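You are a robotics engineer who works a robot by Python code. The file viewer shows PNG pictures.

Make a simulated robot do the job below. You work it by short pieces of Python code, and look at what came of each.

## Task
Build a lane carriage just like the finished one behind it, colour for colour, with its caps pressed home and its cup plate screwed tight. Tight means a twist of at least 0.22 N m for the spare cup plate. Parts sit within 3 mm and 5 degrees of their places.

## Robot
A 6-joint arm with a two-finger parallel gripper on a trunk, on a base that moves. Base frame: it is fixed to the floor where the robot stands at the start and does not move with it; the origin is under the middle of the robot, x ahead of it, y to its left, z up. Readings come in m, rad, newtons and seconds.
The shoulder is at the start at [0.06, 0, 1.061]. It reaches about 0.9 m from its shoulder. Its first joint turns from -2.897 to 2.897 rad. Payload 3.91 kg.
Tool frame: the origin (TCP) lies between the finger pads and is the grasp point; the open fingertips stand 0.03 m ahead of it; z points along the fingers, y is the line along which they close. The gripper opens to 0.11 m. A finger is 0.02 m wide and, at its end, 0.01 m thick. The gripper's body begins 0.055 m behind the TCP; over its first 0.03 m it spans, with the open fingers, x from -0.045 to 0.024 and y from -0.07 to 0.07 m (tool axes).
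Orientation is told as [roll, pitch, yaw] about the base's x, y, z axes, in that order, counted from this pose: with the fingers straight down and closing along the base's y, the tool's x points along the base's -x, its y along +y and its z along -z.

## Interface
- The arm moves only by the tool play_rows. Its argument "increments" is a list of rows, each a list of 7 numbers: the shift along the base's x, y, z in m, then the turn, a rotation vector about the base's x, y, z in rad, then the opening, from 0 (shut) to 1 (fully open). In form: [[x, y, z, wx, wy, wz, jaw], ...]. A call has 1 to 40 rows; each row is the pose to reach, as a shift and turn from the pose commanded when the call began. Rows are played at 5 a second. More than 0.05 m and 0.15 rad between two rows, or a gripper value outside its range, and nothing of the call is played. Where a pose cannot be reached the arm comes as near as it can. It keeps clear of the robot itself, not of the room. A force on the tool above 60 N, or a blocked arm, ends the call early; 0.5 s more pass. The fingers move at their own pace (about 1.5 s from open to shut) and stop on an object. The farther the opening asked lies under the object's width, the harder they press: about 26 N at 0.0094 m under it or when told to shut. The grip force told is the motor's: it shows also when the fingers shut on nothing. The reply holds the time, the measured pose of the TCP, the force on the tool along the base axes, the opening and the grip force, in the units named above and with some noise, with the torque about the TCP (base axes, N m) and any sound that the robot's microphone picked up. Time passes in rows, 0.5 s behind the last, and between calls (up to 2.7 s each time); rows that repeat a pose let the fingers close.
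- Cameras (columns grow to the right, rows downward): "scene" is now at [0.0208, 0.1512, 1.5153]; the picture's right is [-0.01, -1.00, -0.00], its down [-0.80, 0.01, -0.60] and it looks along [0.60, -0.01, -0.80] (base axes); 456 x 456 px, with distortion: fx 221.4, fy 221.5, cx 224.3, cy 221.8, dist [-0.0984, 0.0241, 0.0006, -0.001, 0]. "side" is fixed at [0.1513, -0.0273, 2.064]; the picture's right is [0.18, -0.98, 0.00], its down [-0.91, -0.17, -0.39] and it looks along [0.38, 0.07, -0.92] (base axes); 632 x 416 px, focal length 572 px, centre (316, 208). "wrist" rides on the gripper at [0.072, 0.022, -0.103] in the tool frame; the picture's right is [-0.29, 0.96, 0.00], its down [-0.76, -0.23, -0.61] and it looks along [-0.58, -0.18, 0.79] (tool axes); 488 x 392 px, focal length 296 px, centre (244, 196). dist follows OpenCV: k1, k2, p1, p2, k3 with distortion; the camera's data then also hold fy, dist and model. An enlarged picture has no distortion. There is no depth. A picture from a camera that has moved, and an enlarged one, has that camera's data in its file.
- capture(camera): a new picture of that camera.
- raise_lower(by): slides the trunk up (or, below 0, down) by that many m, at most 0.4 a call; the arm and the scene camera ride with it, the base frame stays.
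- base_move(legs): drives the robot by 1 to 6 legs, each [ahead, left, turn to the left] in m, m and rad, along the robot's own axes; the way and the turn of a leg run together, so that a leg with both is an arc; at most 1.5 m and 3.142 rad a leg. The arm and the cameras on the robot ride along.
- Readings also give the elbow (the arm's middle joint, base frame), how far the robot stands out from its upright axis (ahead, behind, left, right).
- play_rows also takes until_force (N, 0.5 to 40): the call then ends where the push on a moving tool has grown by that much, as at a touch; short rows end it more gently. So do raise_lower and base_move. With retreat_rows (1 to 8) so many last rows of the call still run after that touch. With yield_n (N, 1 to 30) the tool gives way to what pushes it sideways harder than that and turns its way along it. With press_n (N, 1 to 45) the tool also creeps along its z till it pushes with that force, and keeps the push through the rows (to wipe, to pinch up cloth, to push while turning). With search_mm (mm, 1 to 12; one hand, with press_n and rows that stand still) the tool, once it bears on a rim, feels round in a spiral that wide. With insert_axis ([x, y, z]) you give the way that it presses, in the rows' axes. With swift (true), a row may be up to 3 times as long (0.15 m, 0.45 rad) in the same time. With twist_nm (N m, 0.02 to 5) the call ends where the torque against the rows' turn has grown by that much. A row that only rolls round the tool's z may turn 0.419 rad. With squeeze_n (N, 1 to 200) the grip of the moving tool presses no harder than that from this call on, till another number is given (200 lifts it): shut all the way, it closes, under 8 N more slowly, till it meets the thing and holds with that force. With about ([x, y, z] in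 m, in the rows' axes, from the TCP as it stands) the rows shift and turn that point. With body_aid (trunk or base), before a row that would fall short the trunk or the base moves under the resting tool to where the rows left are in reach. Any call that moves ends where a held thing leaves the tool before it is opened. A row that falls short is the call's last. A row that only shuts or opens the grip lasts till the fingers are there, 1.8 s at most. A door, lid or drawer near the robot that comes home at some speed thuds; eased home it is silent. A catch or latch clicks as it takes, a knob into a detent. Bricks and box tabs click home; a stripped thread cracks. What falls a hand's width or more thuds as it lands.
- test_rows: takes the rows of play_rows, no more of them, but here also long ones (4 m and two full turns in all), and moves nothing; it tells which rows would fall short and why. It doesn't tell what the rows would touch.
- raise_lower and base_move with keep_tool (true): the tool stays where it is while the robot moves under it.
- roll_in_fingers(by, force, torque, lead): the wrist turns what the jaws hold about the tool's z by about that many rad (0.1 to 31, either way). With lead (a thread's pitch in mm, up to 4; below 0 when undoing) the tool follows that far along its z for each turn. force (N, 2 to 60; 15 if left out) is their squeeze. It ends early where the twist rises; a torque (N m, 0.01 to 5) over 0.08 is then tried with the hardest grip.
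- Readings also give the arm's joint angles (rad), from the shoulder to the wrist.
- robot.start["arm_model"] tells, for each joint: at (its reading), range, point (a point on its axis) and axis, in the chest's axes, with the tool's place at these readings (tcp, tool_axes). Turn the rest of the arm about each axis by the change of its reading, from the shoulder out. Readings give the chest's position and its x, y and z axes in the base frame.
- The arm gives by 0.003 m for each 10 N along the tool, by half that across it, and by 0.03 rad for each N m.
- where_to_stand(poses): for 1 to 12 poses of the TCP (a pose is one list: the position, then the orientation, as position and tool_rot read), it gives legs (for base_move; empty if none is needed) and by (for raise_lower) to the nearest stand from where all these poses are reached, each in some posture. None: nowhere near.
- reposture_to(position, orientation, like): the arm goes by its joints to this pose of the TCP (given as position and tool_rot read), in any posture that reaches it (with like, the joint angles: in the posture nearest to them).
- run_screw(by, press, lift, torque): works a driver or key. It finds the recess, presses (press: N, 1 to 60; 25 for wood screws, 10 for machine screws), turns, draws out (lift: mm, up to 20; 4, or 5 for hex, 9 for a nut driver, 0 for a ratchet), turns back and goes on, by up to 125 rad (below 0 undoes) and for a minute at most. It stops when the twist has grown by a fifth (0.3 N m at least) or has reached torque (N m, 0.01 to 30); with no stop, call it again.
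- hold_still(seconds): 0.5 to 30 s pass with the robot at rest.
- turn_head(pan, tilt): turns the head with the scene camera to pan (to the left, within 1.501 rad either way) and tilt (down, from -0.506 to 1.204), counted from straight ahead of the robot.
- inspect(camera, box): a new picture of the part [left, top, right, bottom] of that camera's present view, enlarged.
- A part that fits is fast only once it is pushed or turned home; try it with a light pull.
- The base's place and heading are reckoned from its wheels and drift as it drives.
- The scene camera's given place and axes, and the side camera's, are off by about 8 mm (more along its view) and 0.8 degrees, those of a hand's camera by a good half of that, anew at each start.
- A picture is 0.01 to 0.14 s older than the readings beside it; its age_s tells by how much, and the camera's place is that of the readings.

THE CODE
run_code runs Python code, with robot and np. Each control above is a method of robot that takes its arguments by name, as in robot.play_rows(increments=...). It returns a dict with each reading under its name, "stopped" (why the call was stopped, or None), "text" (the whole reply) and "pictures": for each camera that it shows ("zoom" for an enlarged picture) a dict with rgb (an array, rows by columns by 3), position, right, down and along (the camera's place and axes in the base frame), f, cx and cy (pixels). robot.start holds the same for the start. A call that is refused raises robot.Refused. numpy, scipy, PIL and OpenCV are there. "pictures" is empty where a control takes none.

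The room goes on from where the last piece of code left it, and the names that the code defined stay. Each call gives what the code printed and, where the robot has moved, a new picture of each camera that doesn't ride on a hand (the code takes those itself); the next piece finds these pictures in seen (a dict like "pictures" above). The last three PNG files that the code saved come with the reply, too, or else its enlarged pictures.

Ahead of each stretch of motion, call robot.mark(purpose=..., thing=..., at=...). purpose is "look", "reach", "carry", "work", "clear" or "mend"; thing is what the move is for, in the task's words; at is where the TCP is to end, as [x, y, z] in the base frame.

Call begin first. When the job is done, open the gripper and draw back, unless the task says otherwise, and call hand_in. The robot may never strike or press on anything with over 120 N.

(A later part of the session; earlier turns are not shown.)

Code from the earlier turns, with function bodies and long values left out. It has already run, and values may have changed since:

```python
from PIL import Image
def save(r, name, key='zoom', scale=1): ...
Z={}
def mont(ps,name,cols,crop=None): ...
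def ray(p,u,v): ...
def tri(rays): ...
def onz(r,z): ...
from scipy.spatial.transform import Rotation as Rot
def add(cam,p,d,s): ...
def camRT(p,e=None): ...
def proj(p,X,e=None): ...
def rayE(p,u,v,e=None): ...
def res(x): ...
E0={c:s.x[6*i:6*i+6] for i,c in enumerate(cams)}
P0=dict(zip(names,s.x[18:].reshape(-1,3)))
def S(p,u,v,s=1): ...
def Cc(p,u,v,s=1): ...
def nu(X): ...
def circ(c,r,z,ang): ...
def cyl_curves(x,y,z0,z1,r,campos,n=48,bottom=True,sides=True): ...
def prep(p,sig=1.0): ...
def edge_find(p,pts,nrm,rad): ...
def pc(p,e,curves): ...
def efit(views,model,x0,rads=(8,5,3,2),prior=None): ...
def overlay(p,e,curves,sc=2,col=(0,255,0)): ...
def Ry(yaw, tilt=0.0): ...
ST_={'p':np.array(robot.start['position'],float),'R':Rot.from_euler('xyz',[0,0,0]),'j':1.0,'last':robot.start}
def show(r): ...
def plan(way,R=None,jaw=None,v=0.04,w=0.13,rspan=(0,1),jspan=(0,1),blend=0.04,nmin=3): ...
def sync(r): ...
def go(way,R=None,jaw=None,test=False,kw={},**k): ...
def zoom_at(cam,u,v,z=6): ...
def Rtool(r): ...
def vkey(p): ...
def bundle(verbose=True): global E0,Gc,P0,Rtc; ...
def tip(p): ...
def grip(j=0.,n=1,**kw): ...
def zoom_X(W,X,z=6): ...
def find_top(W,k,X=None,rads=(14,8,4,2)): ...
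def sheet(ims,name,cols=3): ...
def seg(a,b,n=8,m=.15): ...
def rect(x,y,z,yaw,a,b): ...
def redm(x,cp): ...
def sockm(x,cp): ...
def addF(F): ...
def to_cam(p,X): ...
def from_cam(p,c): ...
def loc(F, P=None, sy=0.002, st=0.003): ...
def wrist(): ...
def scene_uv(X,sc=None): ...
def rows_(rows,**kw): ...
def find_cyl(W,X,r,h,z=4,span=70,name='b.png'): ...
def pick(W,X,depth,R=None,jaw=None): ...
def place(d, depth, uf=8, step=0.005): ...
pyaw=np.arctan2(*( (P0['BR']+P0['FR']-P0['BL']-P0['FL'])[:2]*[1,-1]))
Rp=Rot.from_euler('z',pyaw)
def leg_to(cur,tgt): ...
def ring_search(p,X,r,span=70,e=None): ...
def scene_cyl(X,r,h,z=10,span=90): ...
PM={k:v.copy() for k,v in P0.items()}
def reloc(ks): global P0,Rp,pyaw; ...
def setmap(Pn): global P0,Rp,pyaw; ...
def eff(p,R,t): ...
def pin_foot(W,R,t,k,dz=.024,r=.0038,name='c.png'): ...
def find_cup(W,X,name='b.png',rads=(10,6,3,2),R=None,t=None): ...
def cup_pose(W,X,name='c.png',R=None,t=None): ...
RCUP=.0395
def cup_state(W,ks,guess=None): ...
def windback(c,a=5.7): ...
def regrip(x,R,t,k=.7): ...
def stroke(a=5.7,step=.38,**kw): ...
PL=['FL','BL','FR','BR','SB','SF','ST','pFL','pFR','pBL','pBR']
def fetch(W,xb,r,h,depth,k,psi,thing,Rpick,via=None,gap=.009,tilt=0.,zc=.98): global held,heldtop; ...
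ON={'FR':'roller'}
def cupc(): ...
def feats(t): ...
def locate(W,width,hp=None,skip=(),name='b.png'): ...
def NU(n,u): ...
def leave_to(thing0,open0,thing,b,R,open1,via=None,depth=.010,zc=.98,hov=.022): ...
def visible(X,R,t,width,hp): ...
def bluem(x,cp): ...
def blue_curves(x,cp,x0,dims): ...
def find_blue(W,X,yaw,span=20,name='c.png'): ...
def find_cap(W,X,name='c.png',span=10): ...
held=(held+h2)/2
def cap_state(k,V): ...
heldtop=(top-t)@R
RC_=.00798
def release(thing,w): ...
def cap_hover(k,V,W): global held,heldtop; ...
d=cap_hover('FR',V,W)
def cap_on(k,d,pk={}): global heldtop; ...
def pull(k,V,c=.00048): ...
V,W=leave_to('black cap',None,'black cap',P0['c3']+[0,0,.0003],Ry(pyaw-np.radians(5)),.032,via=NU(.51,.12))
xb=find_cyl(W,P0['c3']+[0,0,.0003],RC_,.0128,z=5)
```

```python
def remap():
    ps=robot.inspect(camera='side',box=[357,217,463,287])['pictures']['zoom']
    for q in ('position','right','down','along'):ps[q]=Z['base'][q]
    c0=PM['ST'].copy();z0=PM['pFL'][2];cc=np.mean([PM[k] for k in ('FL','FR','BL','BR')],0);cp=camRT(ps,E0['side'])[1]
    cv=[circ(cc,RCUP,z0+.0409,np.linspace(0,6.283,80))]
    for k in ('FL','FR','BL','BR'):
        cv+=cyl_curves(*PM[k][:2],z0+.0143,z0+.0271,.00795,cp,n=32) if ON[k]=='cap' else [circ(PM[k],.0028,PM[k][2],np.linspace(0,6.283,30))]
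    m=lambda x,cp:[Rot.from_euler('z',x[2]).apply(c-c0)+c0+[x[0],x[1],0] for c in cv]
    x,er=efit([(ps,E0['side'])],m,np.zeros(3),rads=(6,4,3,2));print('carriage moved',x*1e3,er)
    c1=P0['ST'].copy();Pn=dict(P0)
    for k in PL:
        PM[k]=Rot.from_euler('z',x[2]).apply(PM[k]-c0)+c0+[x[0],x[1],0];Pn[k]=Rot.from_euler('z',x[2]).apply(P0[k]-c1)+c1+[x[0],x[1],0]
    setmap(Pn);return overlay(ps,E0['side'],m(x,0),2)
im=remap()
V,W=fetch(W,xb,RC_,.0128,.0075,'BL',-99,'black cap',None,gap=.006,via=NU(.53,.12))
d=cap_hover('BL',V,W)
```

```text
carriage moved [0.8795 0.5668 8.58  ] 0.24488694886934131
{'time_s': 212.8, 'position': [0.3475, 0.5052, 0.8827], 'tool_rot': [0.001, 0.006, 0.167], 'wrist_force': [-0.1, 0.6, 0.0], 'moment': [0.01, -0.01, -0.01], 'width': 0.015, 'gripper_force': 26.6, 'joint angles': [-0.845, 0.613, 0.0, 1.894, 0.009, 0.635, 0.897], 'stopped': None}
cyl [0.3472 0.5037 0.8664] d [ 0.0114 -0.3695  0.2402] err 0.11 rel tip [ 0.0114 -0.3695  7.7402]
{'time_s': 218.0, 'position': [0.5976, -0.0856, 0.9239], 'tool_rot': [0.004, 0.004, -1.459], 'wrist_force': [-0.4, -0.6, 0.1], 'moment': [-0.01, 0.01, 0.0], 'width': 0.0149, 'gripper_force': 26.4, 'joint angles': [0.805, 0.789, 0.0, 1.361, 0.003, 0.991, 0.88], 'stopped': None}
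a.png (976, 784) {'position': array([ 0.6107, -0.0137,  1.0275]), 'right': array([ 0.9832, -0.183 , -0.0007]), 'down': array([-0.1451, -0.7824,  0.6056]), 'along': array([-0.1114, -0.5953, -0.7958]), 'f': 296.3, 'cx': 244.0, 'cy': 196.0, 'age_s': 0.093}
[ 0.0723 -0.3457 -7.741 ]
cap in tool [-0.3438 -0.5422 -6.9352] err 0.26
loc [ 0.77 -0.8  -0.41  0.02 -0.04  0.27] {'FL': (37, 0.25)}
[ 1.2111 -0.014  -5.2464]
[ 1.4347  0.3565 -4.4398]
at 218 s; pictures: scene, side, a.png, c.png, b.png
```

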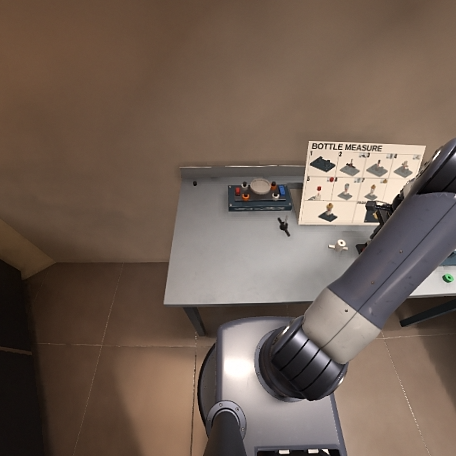

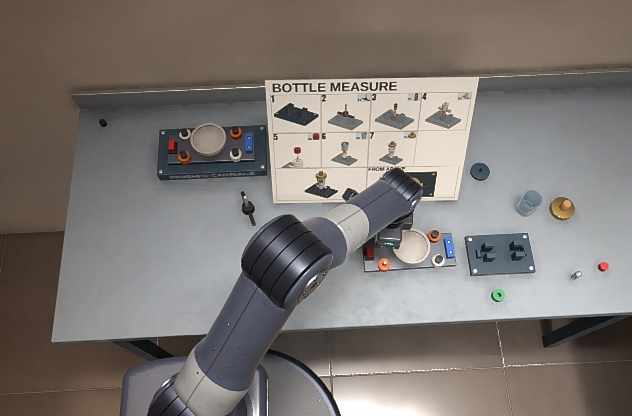

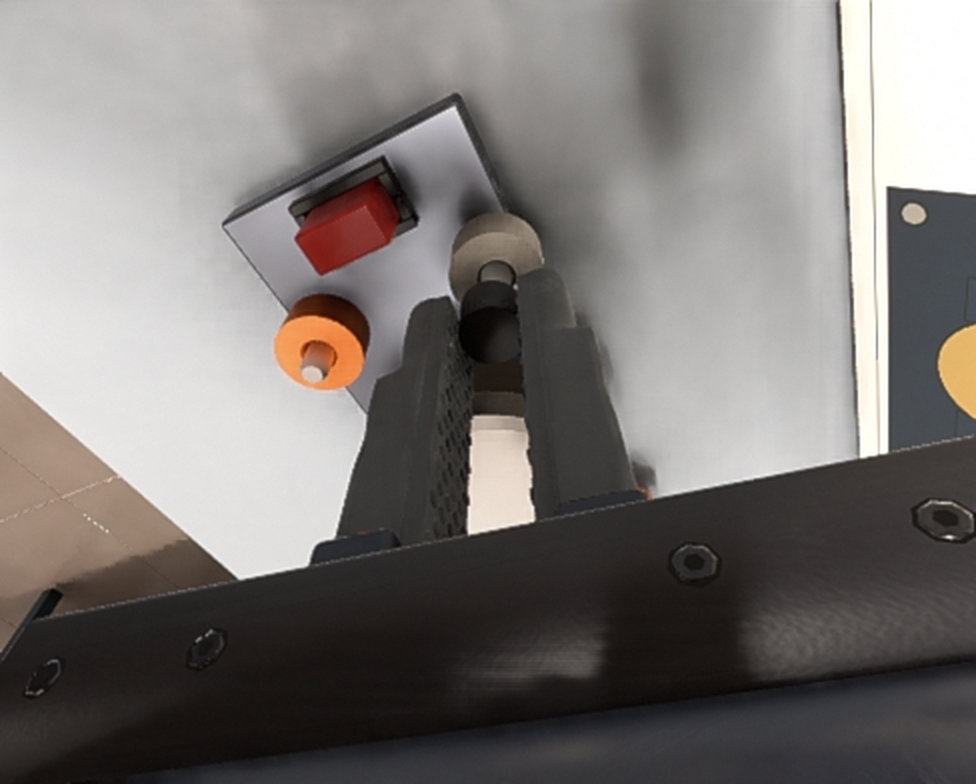

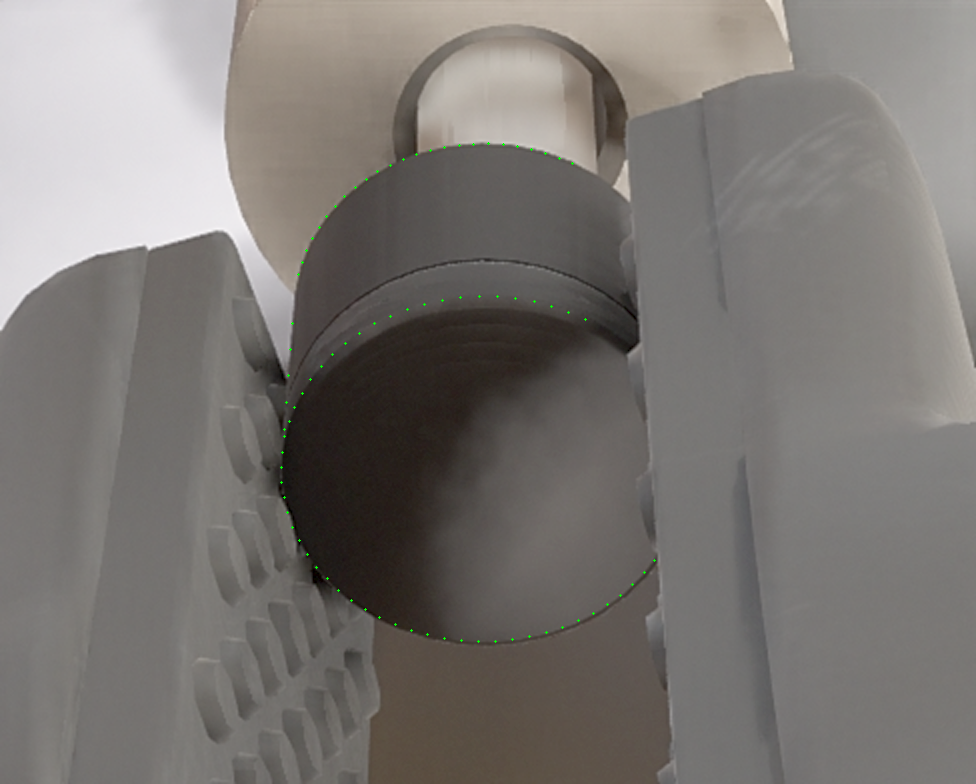

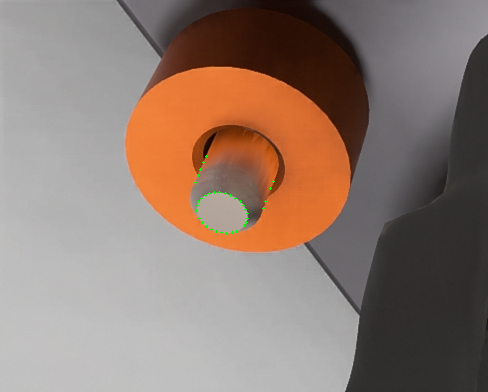

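```python
feats0=feats
def feats(t):
    Fs=feats0(t);z0=P0['pFL'][2]
    for k in ('FL','BL'):
        Fs['r'+k]=cyl_curves(*P0[k][:2],z0,z0+.014,.013,t,n=28)
        if ON[k]!='cap':Fs[k]+=cyl_curves(*P0[k][:2],z0+.0135,z0+.018,.004,t,n=40)[2:]
    return Fs
heldtop=Gc+Rtc@np.array([.0001,-.0003,-.0078]);held=to_cam(W,from_cam(W,heldtop)-[0,0,.0128])
R,t=locate(W,V['width'],(held,.0075,.013));d=P0['BL']-(t+R@held);print(Rp.inv().apply(d)*1e3)
```

```text
loc [ 0.64 -1.45 -1.14  0.07 -0.11 -2.36] {'FL': (47, 0.26), 'rFL': (12, 1.03), 'rBL': (10, 0.13)}
[ 1.5882  0.4644 -4.5659]
at 218 s; pictures: b.png
```

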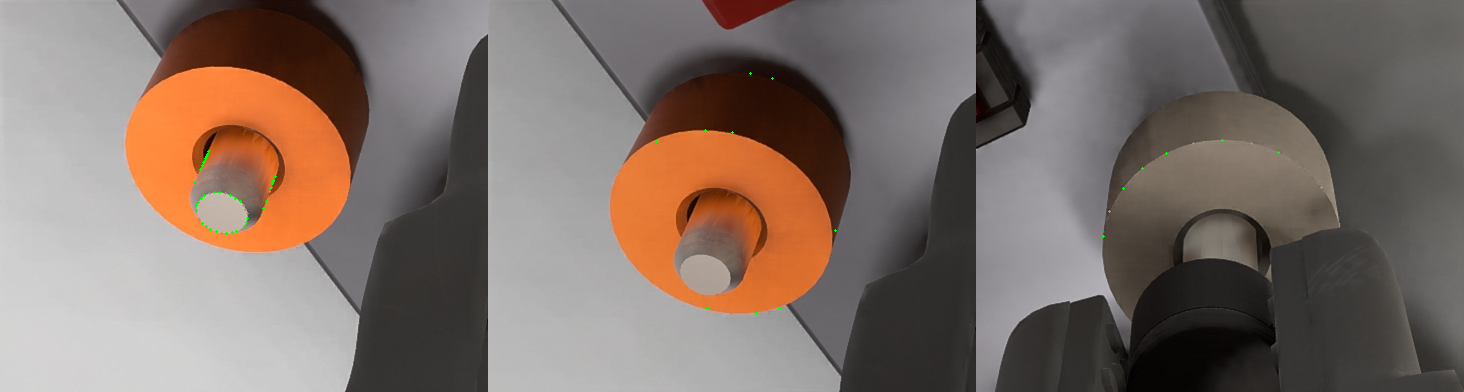

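```python
d=Rp.apply([.0013,.0002,-.005])
V=cap_on('BL',d)
if 'snap' in V['text']:V=pull('BL',V,.00048)
```

```text
{'time_s': 219.9, 'position': [0.5982, -0.0863, 0.9086], 'tool_rot': [0.004, 0.004, -1.459], 'wrist_force': [-0.7, 0.9, 2.3], 'moment': [0.06, 0.03, 0.0], 'width': 0.0149, 'gripper_force': 26.0, 'joint angles': [0.805, 0.817, 0.0, 1.361, 0.005, 0.965, 0.88], 'stopped': None}
['head pan, tilt: [-0.014, 0.923]']
cap in tool [ 0.402  -0.2582 -8.3297] err 0.31
loc [-0.26 -0.79 -0.86  0.06 -0.09 -1.97] {'FL': (48, 0.26), 'rFL': (13, 0.72), 'rBL': (5, 0.17)}
BL cap top above plate 28.57 offset [0.3816 0.508 ] by grip-time place [0.4416 0.7688 8.6586]
{'time_s': 221.3, 'position': [0.5977, -0.0862, 0.9063], 'tool_rot': [0.005, 0.003, -1.459], 'wrist_force': [-2.0, 4.3, 24.6], 'moment': [0.1, 0.12, -0.02], 'width': 0.015, 'gripper_force': 25.5, 'joint angles': [0.803, 0.827, 0.0, 1.361, 0.003, 0.951, 0.88], 'stopped': None}
['chest axes: [[0.9746, 0.2239, 0.0003], [-0.2239, 0.9746, -0.0006], [-0.0004, 0.0005, 1.0]]', 'head pan, tilt: [-0.014, 0.923]', 'heard: snap']
cap in tool [-2.0497 -1.1766 -7.1154] err 0.33
loc [-0.34 -1.19 -0.01  0.01 -0.02  0.11] {'FL': (48, 0.2), 'rFL': (13, 1.03)}
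BL cap top above plate 22.38 offset [2.1032 2.9788] by grip-time place [ 0.8676  1.0213 13.6287]
{'time_s': 222.4, 'position': [0.5988, -0.0869, 0.9077], 'tool_rot': [0.004, 0.004, -1.459], 'wrist_force': [0.9, -0.1, -0.5], 'moment': [0.01, 0.01, 0.02], 'width': 0.0149, 'gripper_force': 25.6, 'joint angles': [0.805, 0.819, 0.0, 1.363, 0.005, 0.96, 0.88], 'stopped': None}
['chest axes: [[0.9746, 0.2238, -0.0006], [-0.2238, 0.9746, 0.0004], [0.0007, -0.0003, 1.0]]', 'head pan, tilt: [-0.014, 0.923]', 'heard: pop']
mean [-0.21, 0.57, -0.4]
cap in tool [-2.1312 -1.2296 -7.0235] err 0.27
loc [ 1.19 -0.67 -0.63  0.05 -0.09 -2.32] {'FL': (48, 0.24), 'rFL': (11, 0.73), 'rBL': (6, 0.19)}
BL cap top above plate 25.47 offset [2.0659 3.3573] by grip-time place [ 0.8019  1.2938 10.4423]
at 222 s; pictures: scene, side, c.png, b.png
```

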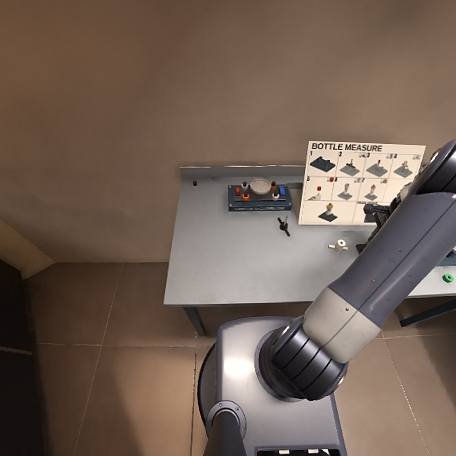

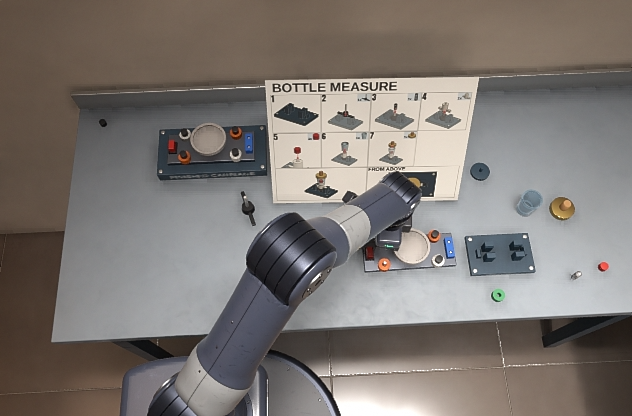

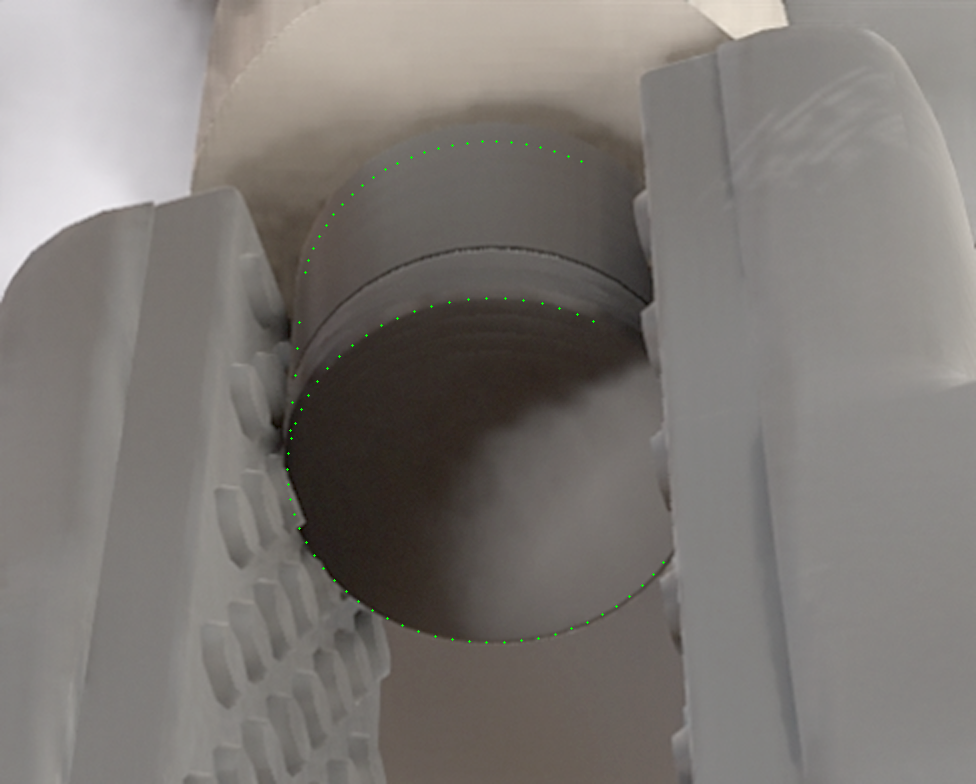

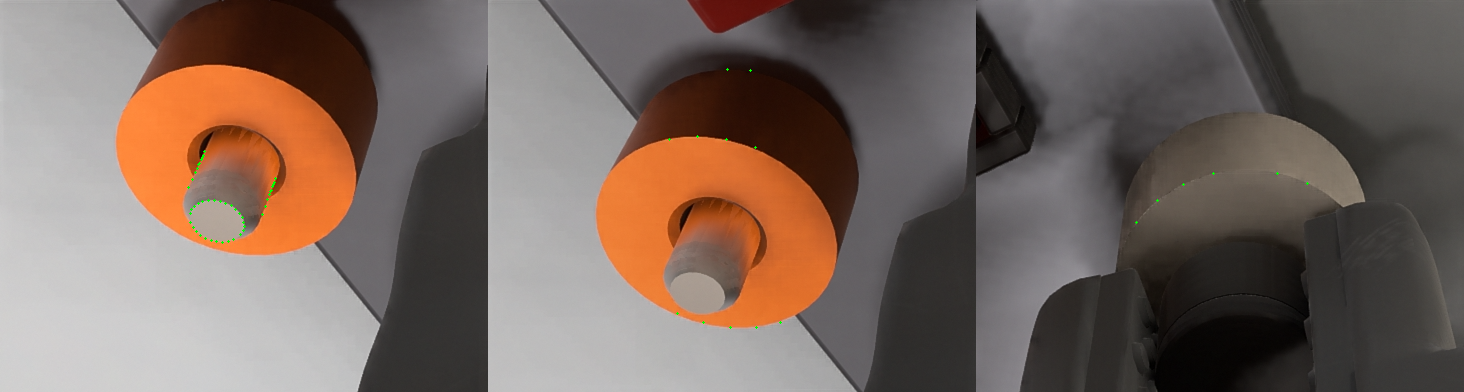

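```python
robot.mark(purpose='mend',thing='black cap',at=(ST_['p']+[0,0,.012]).tolist())
V=rows_([[0,0,.003],[0,0,.008],[0,0,.012]])
W=save(robot.capture(camera='wrist'),'a.png','wrist',2)
heldtop=Gc+Rtc@np.array([.0003,-.0003,-.0113]);held=to_cam(W,from_cam(W,heldtop)-[0,0,.0128])
d=cap_hover('BL',V,W)
```

```text
{'time_s': 223.4, 'position': [0.5982, -0.087, 0.9211], 'tool_rot': [0.004, 0.004, -1.459], 'wrist_force': [0.8, -1.3, 0.7], 'moment': [0.01, 0.04, -0.02], 'width': 0.0149, 'gripper_force': 26.4, 'joint angles': [0.806, 0.798, 0.0, 1.358, 0.003, 0.986, 0.878], 'stopped': None}
['head pan, tilt: [-0.014, 0.923]']
a.png (976, 784) {'position': array([ 0.6127, -0.0161,  1.0246]), 'right': array([ 0.983 , -0.1837,  0.0014]), 'down': array([-0.1469, -0.7818,  0.6061]), 'along': array([-0.1103, -0.5959, -0.7954]), 'f': 296.3, 'cx': 244.0, 'cy': 196.0, 'age_s': 0.1}
[  0.3  -0.3 -11.3]
cap in tool [  0.7332  -0.2691 -11.2814] err 0.2
loc [-0.92  0.71 -0.86  0.08 -0.07 -0.57] {'FL': (47, 0.3), 'BL': (4, 0.12), 'rFL': (14, 0.76), 'rBL': (4, 0.62)}
[ 0.9431  0.8151 -5.4907]
[ 0.8469  0.3916 -5.4725]
at 223 s; pictures: scene, side, a.png, c.png, b.png
```

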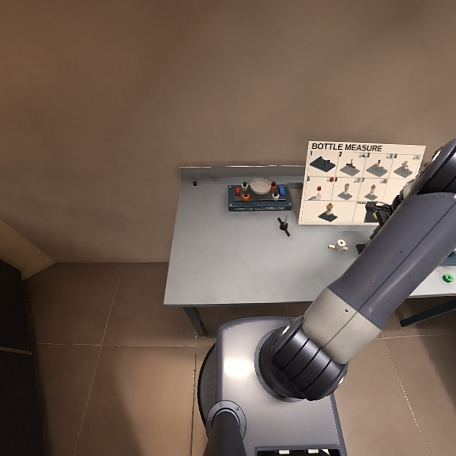

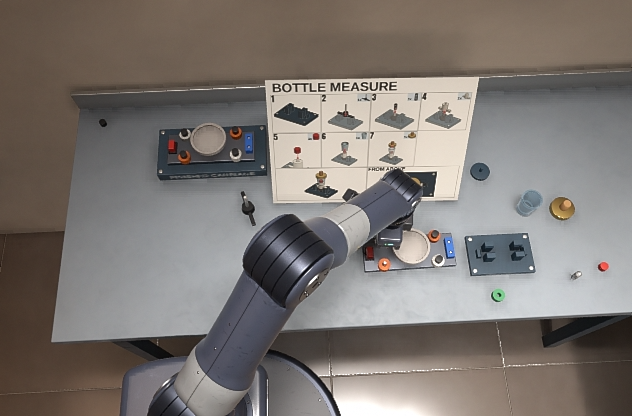

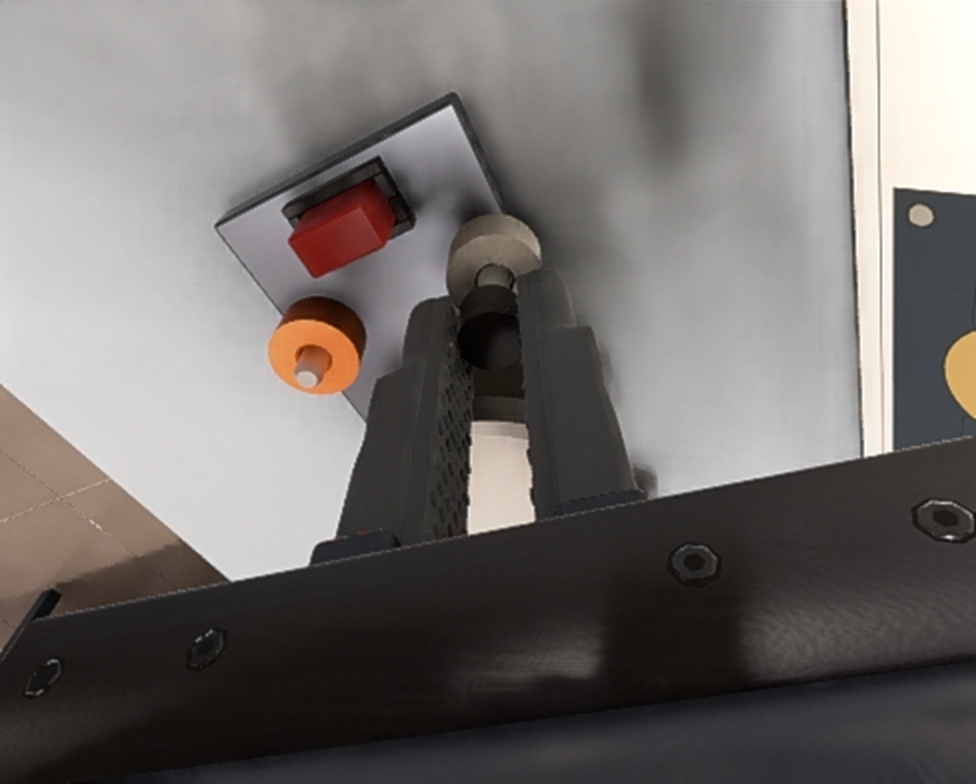

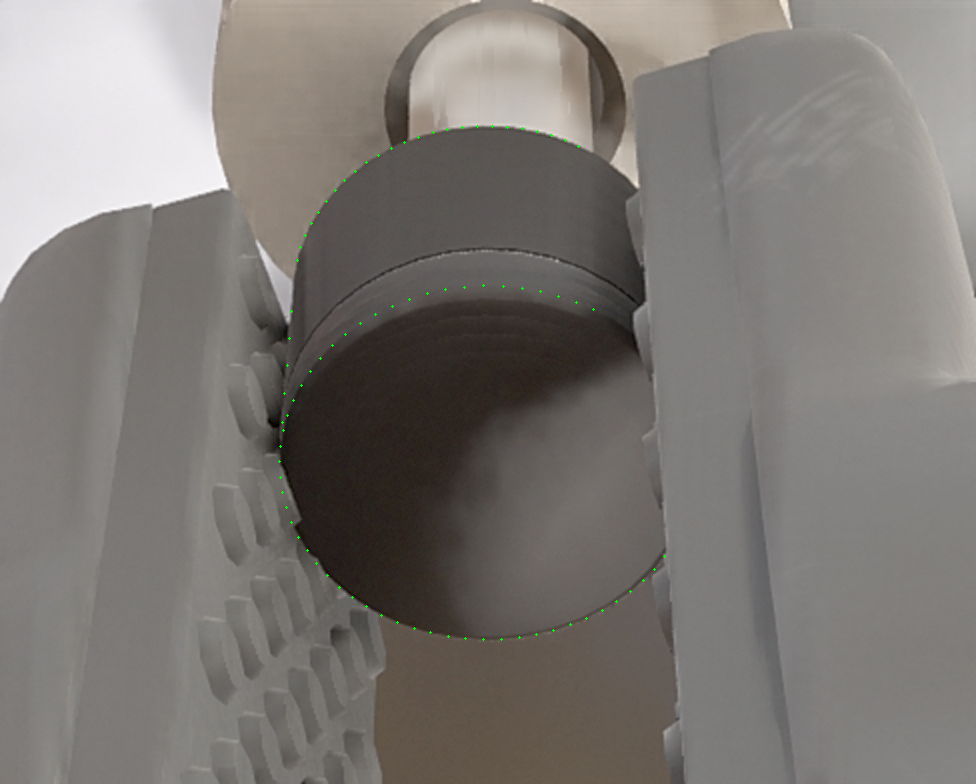

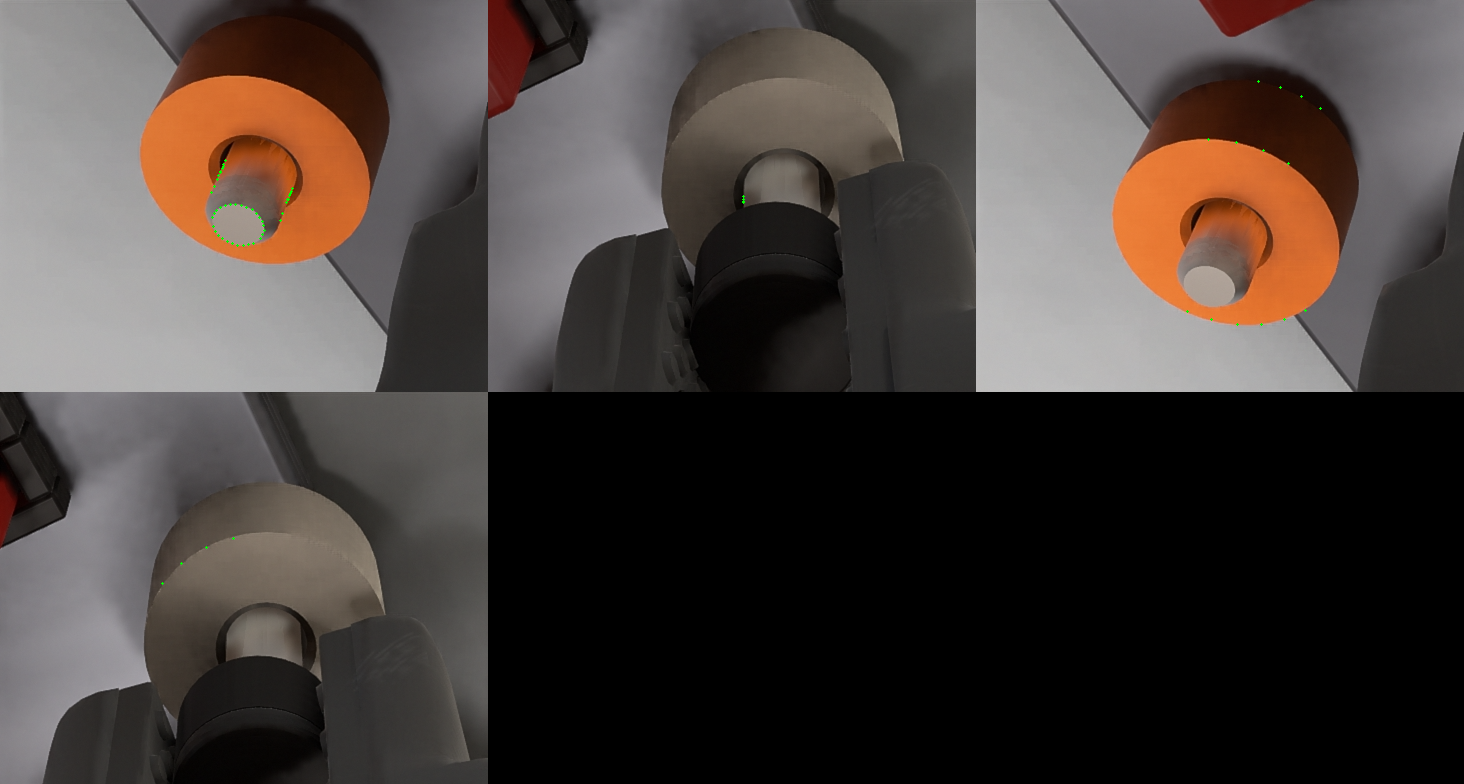

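```python
robot.mark(purpose='mend',thing='black cap',at=(ST_['p']+d-[0,0,.009]).tolist())
V=place(d,.009,uf=5,step=.0025)
W=wrist();R,t=locate(W,V['width'],(held,.008,.013),skip=('BL',));o=Rp.inv().apply(P0['BL']-(t+R@held));print(o*1e3)
assert o[2]>.006
j=.021/.11
V=rows_([[0,0,0,0,0,0,j],[0,0,.004,0,0,0,j],[0,0,.004,0,0,0,j],[0,0,.004,0,0,0,0]])
heldtop=Gc+Rtc@np.array([.0005,-.0003,-.007]);W=wrist();held=to_cam(W,from_cam(W,heldtop)-[0,0,.0128])
W,R,t,top=cap_state('BL',V)
```

```text
{'time_s': 225.6, 'position': [0.5985, -0.0865, 0.9073], 'tool_rot': [0.002, 0.004, -1.459], 'wrist_force': [-1.4, 0.2, 1.2], 'moment': [0.06, 0.06, 0.0], 'width': 0.0149, 'gripper_force': 25.8, 'joint angles': [0.803, 0.824, 0.0, 1.36, 0.003, 0.96, 0.881], 'stopped': "stopped in row 7: the force on the tool changed by as much as was asked; the commanded pose now lies on the row's line, as far along as the tool got"}
['head pan, tilt: [-0.014, 0.923]', "stopped in row 7: the force on the tool changed by as much as was asked; the commanded pose now lies on the row's line, as far along as the tool got"]
loc [ 0.32 -0.93  0.1  -0.01 -0.01  0.2 ] {'FL': (49, 0.23), 'rFL': (11, 1.23)}
[0.4629 0.7461 9.3128]
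{'time_s': 226.9, 'position': [0.5982, -0.0858, 0.9108], 'tool_rot': [-0.002, 0.002, -1.471], 'wrist_force': [-1.7, -0.5, 1.3], 'moment': [0.04, -0.03, 0.05], 'width': 0.015, 'gripper_force': 25.9, 'joint angles': [0.801, 0.817, 0.0, 1.358, 0.003, 0.97, 0.892], 'stopped': None}
['chest axes: [[0.9746, 0.2238, -0.0005], [-0.2238, 0.9746, 0.0004], [0.0005, -0.0003, 1.0]]', 'head pan, tilt: [-0.014, 0.923]', 'heard: snap']
cap in tool [ 0.1088 -0.5074 -6.3096] err 0.36
loc [-0.27 -2.25 -0.37  0.02 -0.05  0.31] {'FL': (48, 0.3), 'rFL': (16, 0.78)}
BL cap top above plate 28.12 offset [-0.3865  0.3054] by grip-time place [-0.6543 -0.0462  7.8868]
at 227 s; pictures: scene, side, c.png, b.png
```

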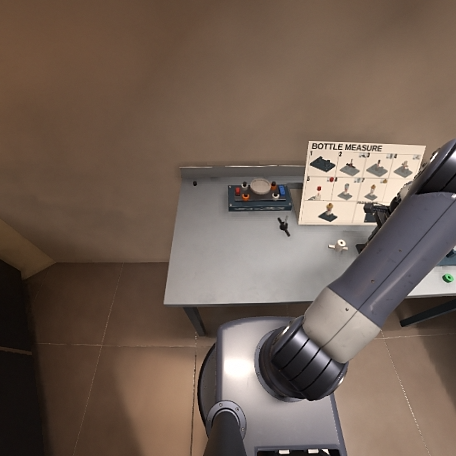

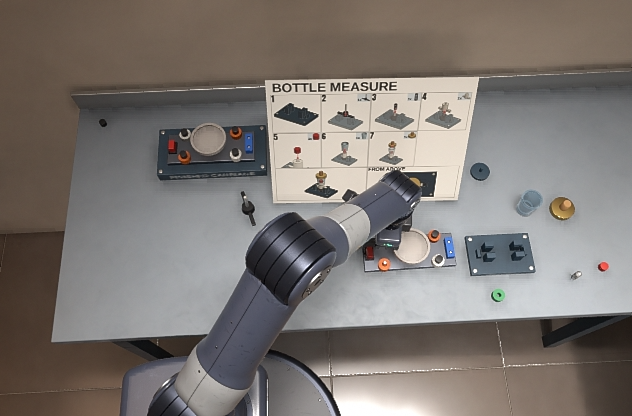

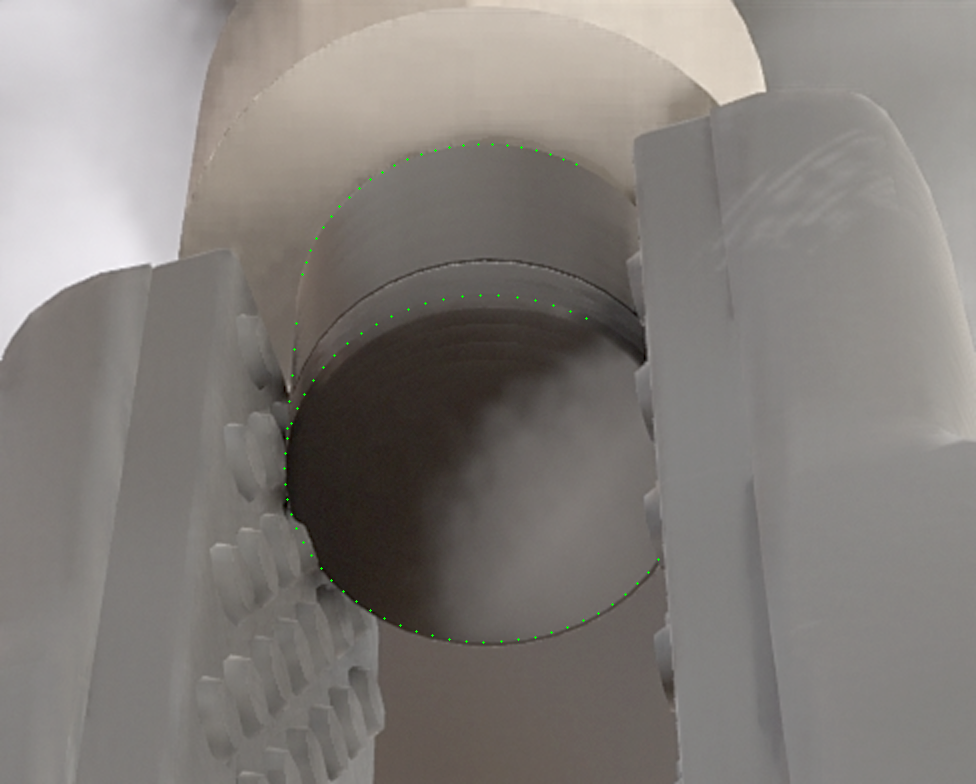

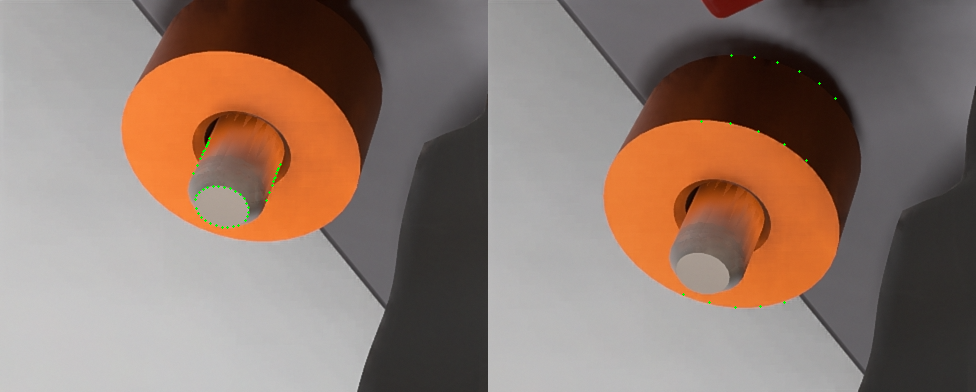

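```python
robot.mark(purpose='work',thing='black cap',at=(np.array(V['position'])-[0,0,.002]).tolist())
V=rows_([[0,0,0]]*6,press_n=22);print(V.get('mean force'))
W=wrist();R,t=locate(W,V['width'],(held,.008,.013),skip=('BL',));print('tip above plate',((t+R@Gc)[2]-P0['pFL'][2])*1e3)
f0=V['wrist_force'][2];z=f0*.00033
V=rows_([[0,0,z*.5],[0,0,z],[0,0,z],[0,0,z]]);print(z,V.get('mean force'))
W=wrist();R,t=locate(W,V['width'],(held,.008,.013),skip=('BL',));print('tip above plate',((t+R@Gc)[2]-P0['pFL'][2])*1e3)
p=zoom_at('wrist',246,160,6);Image.fromarray((255*(overlay(p,None,[],2)/255.)**.6).astype(np.uint8)).save('c.png')
```

```text
{'time_s': 228.3, 'position': [0.5989, -0.087, 0.9071], 'tool_rot': [0.003, -0.002, -1.466], 'wrist_force': [-3.2, -0.8, 18.0], 'moment': [0.06, 0.06, 0.04], 'width': 0.0155, 'gripper_force': 25.9, 'joint angles': [0.801, 0.824, 0.0, 1.36, 0.0, 0.955, 0.894], 'stopped': None}
['chest axes: [[0.9746, 0.2238, 0.0004], [-0.2238, 0.9746, -0.0002], [-0.0004, 0.0001, 1.0]]', 'head pan, tilt: [-0.014, 0.923]']
[-3.4, 0.72, 15.69]
loc [-0.61 -1.18 -0.   -0.01 -0.01  0.07] {'FL': (48, 0.22), 'rFL': (12, 0.96)}
tip above plate 16.870216287566574
{'time_s': 229.2, 'position': [0.5989, -0.0871, 0.907], 'tool_rot': [0.001, 0.0, -1.466], 'wrist_force': [-2.8, -1.7, 4.6], 'moment': [0.01, 0.04, 0.01], 'width': 0.0153, 'gripper_force': 26.2, 'joint angles': [0.801, 0.822, 0.0, 1.361, 0.002, 0.956, 0.892], 'stopped': None}
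['chest axes: [[0.9746, 0.2238, -0.0002], [-0.2238, 0.9746, 0.0004], [0.0003, -0.0003, 1.0]]', 'head pan, tilt: [-0.014, 0.923]']
0.00594 [-2.17, -1.19, 5.14]
loc [-0.64 -1.18 -0.05  0.01 -0.02  0.06] {'FL': (48, 0.21), 'rFL': (11, 0.97)}
tip above plate 16.80503471927175
at 229 s; pictures: scene, side, b.png, c.png
```

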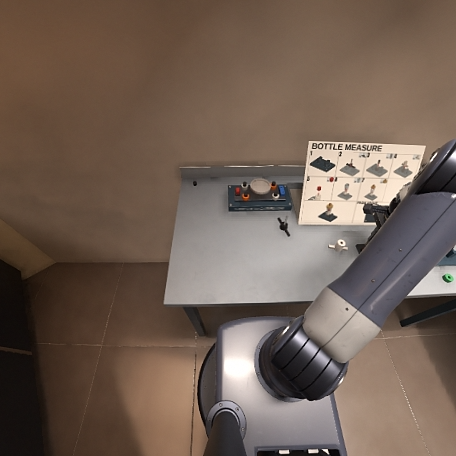

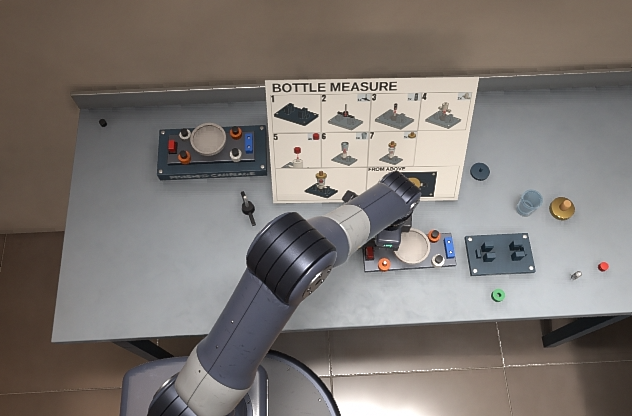

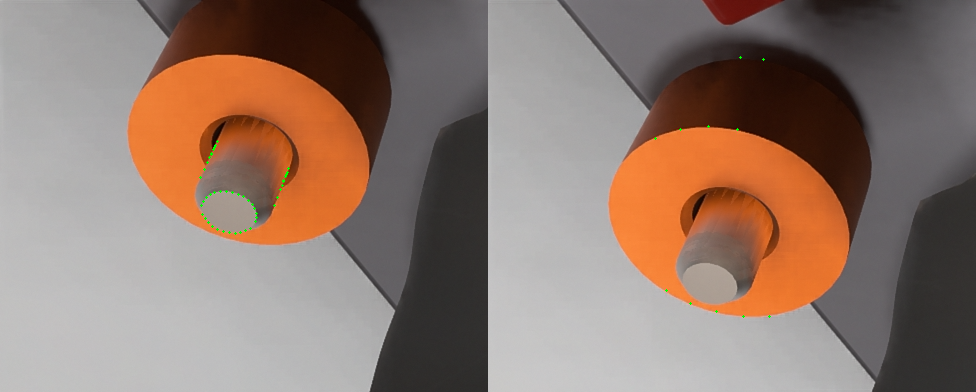

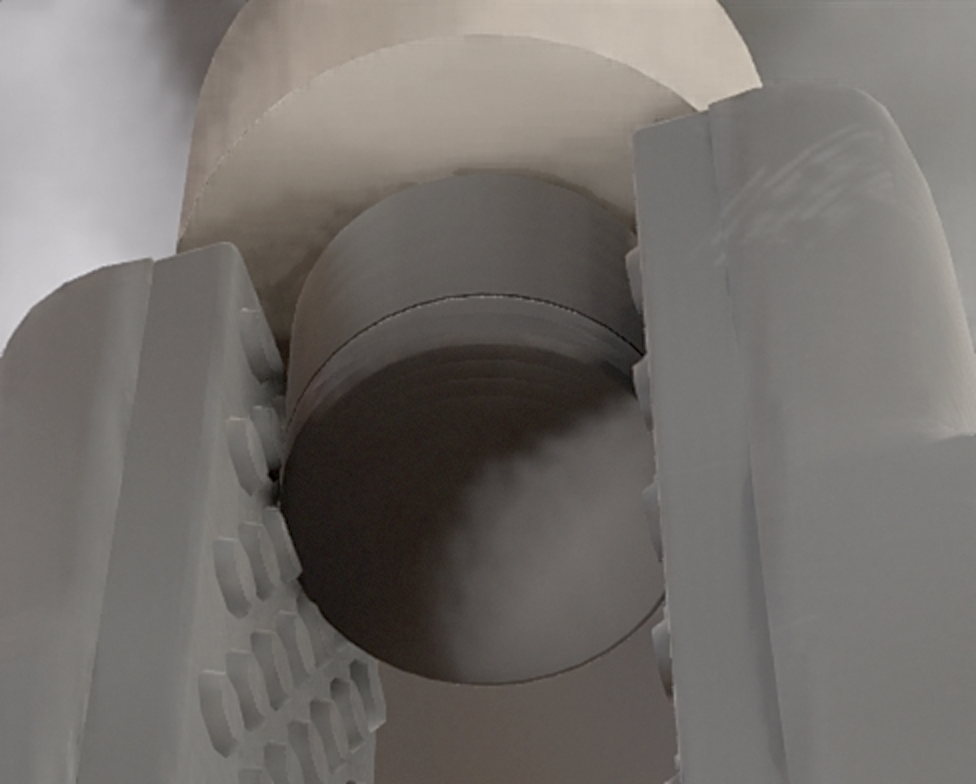

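```python
z=.0037
V=rows_([[0,0,z*.5],[0,0,z],[0,0,z],[0,0,z],[0,0,z]]);print(z,V.get('mean force'))
W=wrist();R,t=locate(W,V['width'],(held,.008,.013),skip=('BL',));print('tip above plate',((t+R@Gc)[2]-P0['pFL'][2])*1e3)
p=zoom_at('wrist',246,160,6);Image.fromarray((255*(overlay(p,None,[],2)/255.)**.6).astype(np.uint8)).save('c.png')
```

```text
{'time_s': 230.3, 'position': [0.5989, -0.0871, 0.907], 'tool_rot': [-0.001, 0.0, -1.469], 'wrist_force': [-1.0, -1.4, 0.4], 'moment': [0.0, -0.01, 0.0], 'width': 0.0152, 'gripper_force': 26.1, 'joint angles': [0.801, 0.822, 0.0, 1.363, 0.0, 0.956, 0.894], 'stopped': None}
['chest axes: [[0.9746, 0.2238, -0.0005], [-0.2238, 0.9746, 0.0007], [0.0007, -0.0005, 1.0]]', 'head pan, tilt: [-0.014, 0.923]']
0.0037 [-0.66, -2.5, 0.02]
loc [ 0.16 -1.3  -0.16  0.02 -0.04  0.24] {'FL': (47, 0.25), 'rFL': (13, 0.74)}
tip above plate 17.379813321060865
at 230 s; pictures: scene, side, b.png, c.png
```

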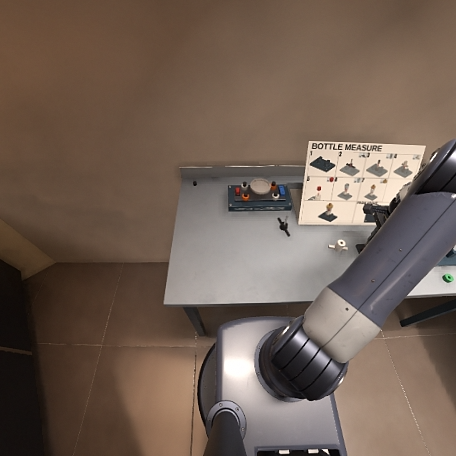

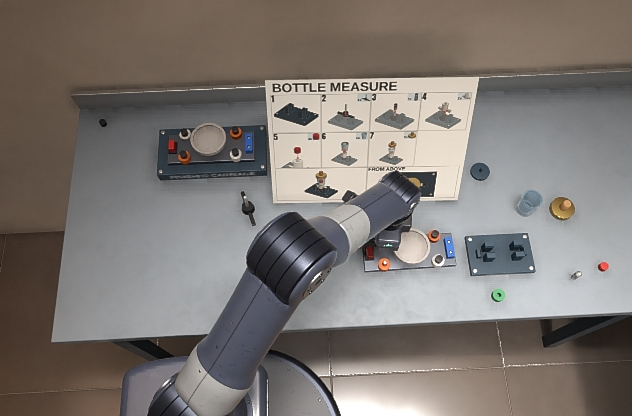

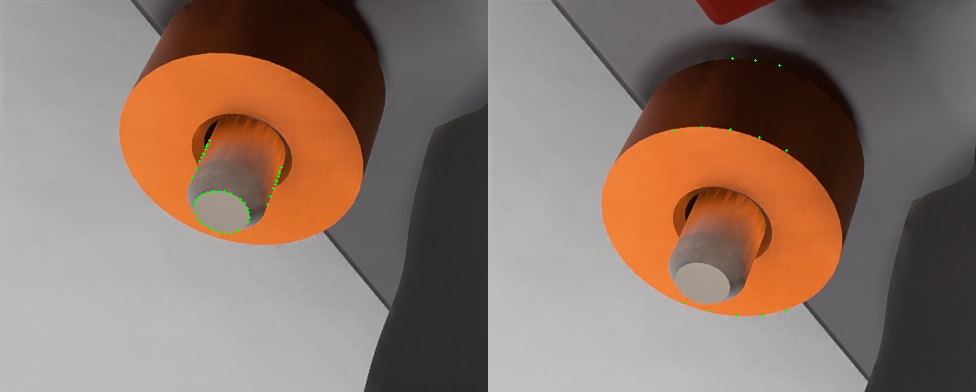

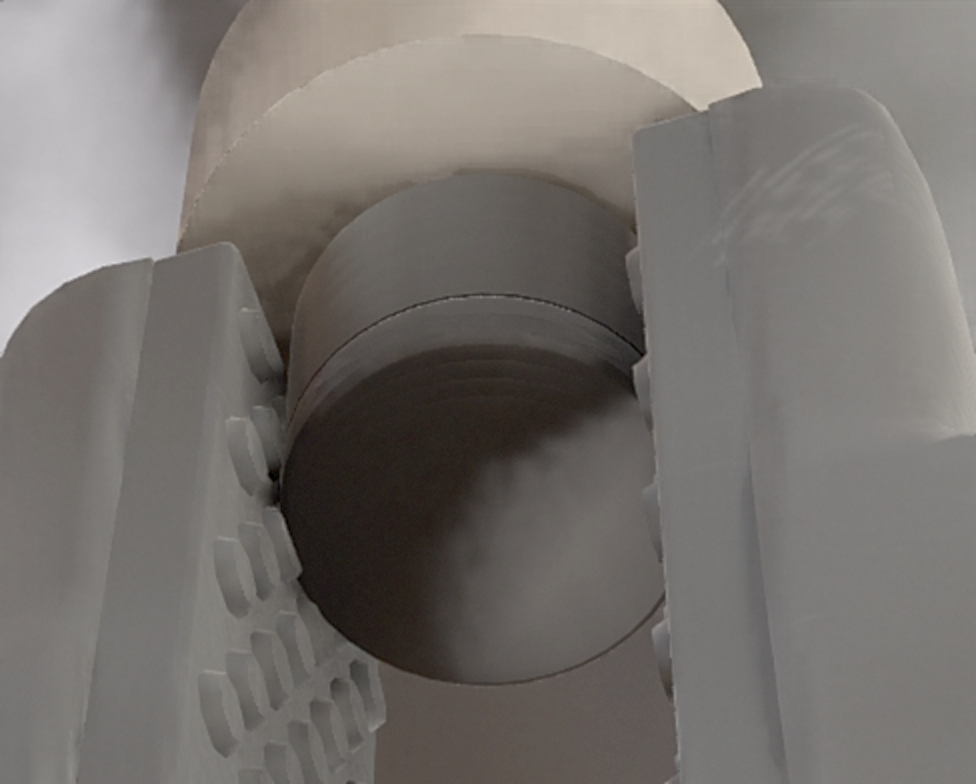

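```python
z=.0016
V=rows_([[0,0,z*.5],[0,0,z],[0,0,z],[0,0,z],[0,0,z]]);print(z,V.get('mean force'))
W=wrist();R,t=locate(W,V['width'],(held,.008,.013),skip=('BL',));print('tip above plate',((t+R@Gc)[2]-P0['pFL'][2])*1e3)
p=zoom_at('wrist',246,160,6);Image.fromarray((255*(overlay(p,None,[],2)/255.)**.6).astype(np.uint8)).save('c.png')
```

```text
{'time_s': 231.4, 'position': [0.5989, -0.0871, 0.9071], 'tool_rot': [-0.002, 0.002, -1.47], 'wrist_force': [-1.2, -2.3, -0.6], 'moment': [-0.07, -0.01, -0.01], 'width': 0.0152, 'gripper_force': 26.0, 'joint angles': [0.801, 0.82, 0.0, 1.363, 0.0, 0.958, 0.894], 'stopped': None}
['chest axes: [[0.9746, 0.2238, -0.0007], [-0.2238, 0.9746, 0.0008], [0.0009, -0.0007, 1.0]]', 'head pan, tilt: [-0.014, 0.923]']
0.0016 [-0.32, -2.8, -0.23]
loc [ 0.12 -1.3  -0.17  0.02 -0.04  0.23] {'FL': (47, 0.27), 'rFL': (13, 1.0)}
tip above plate 17.39207959761446
at 231 s; pictures: scene, side, b.png, c.png
```

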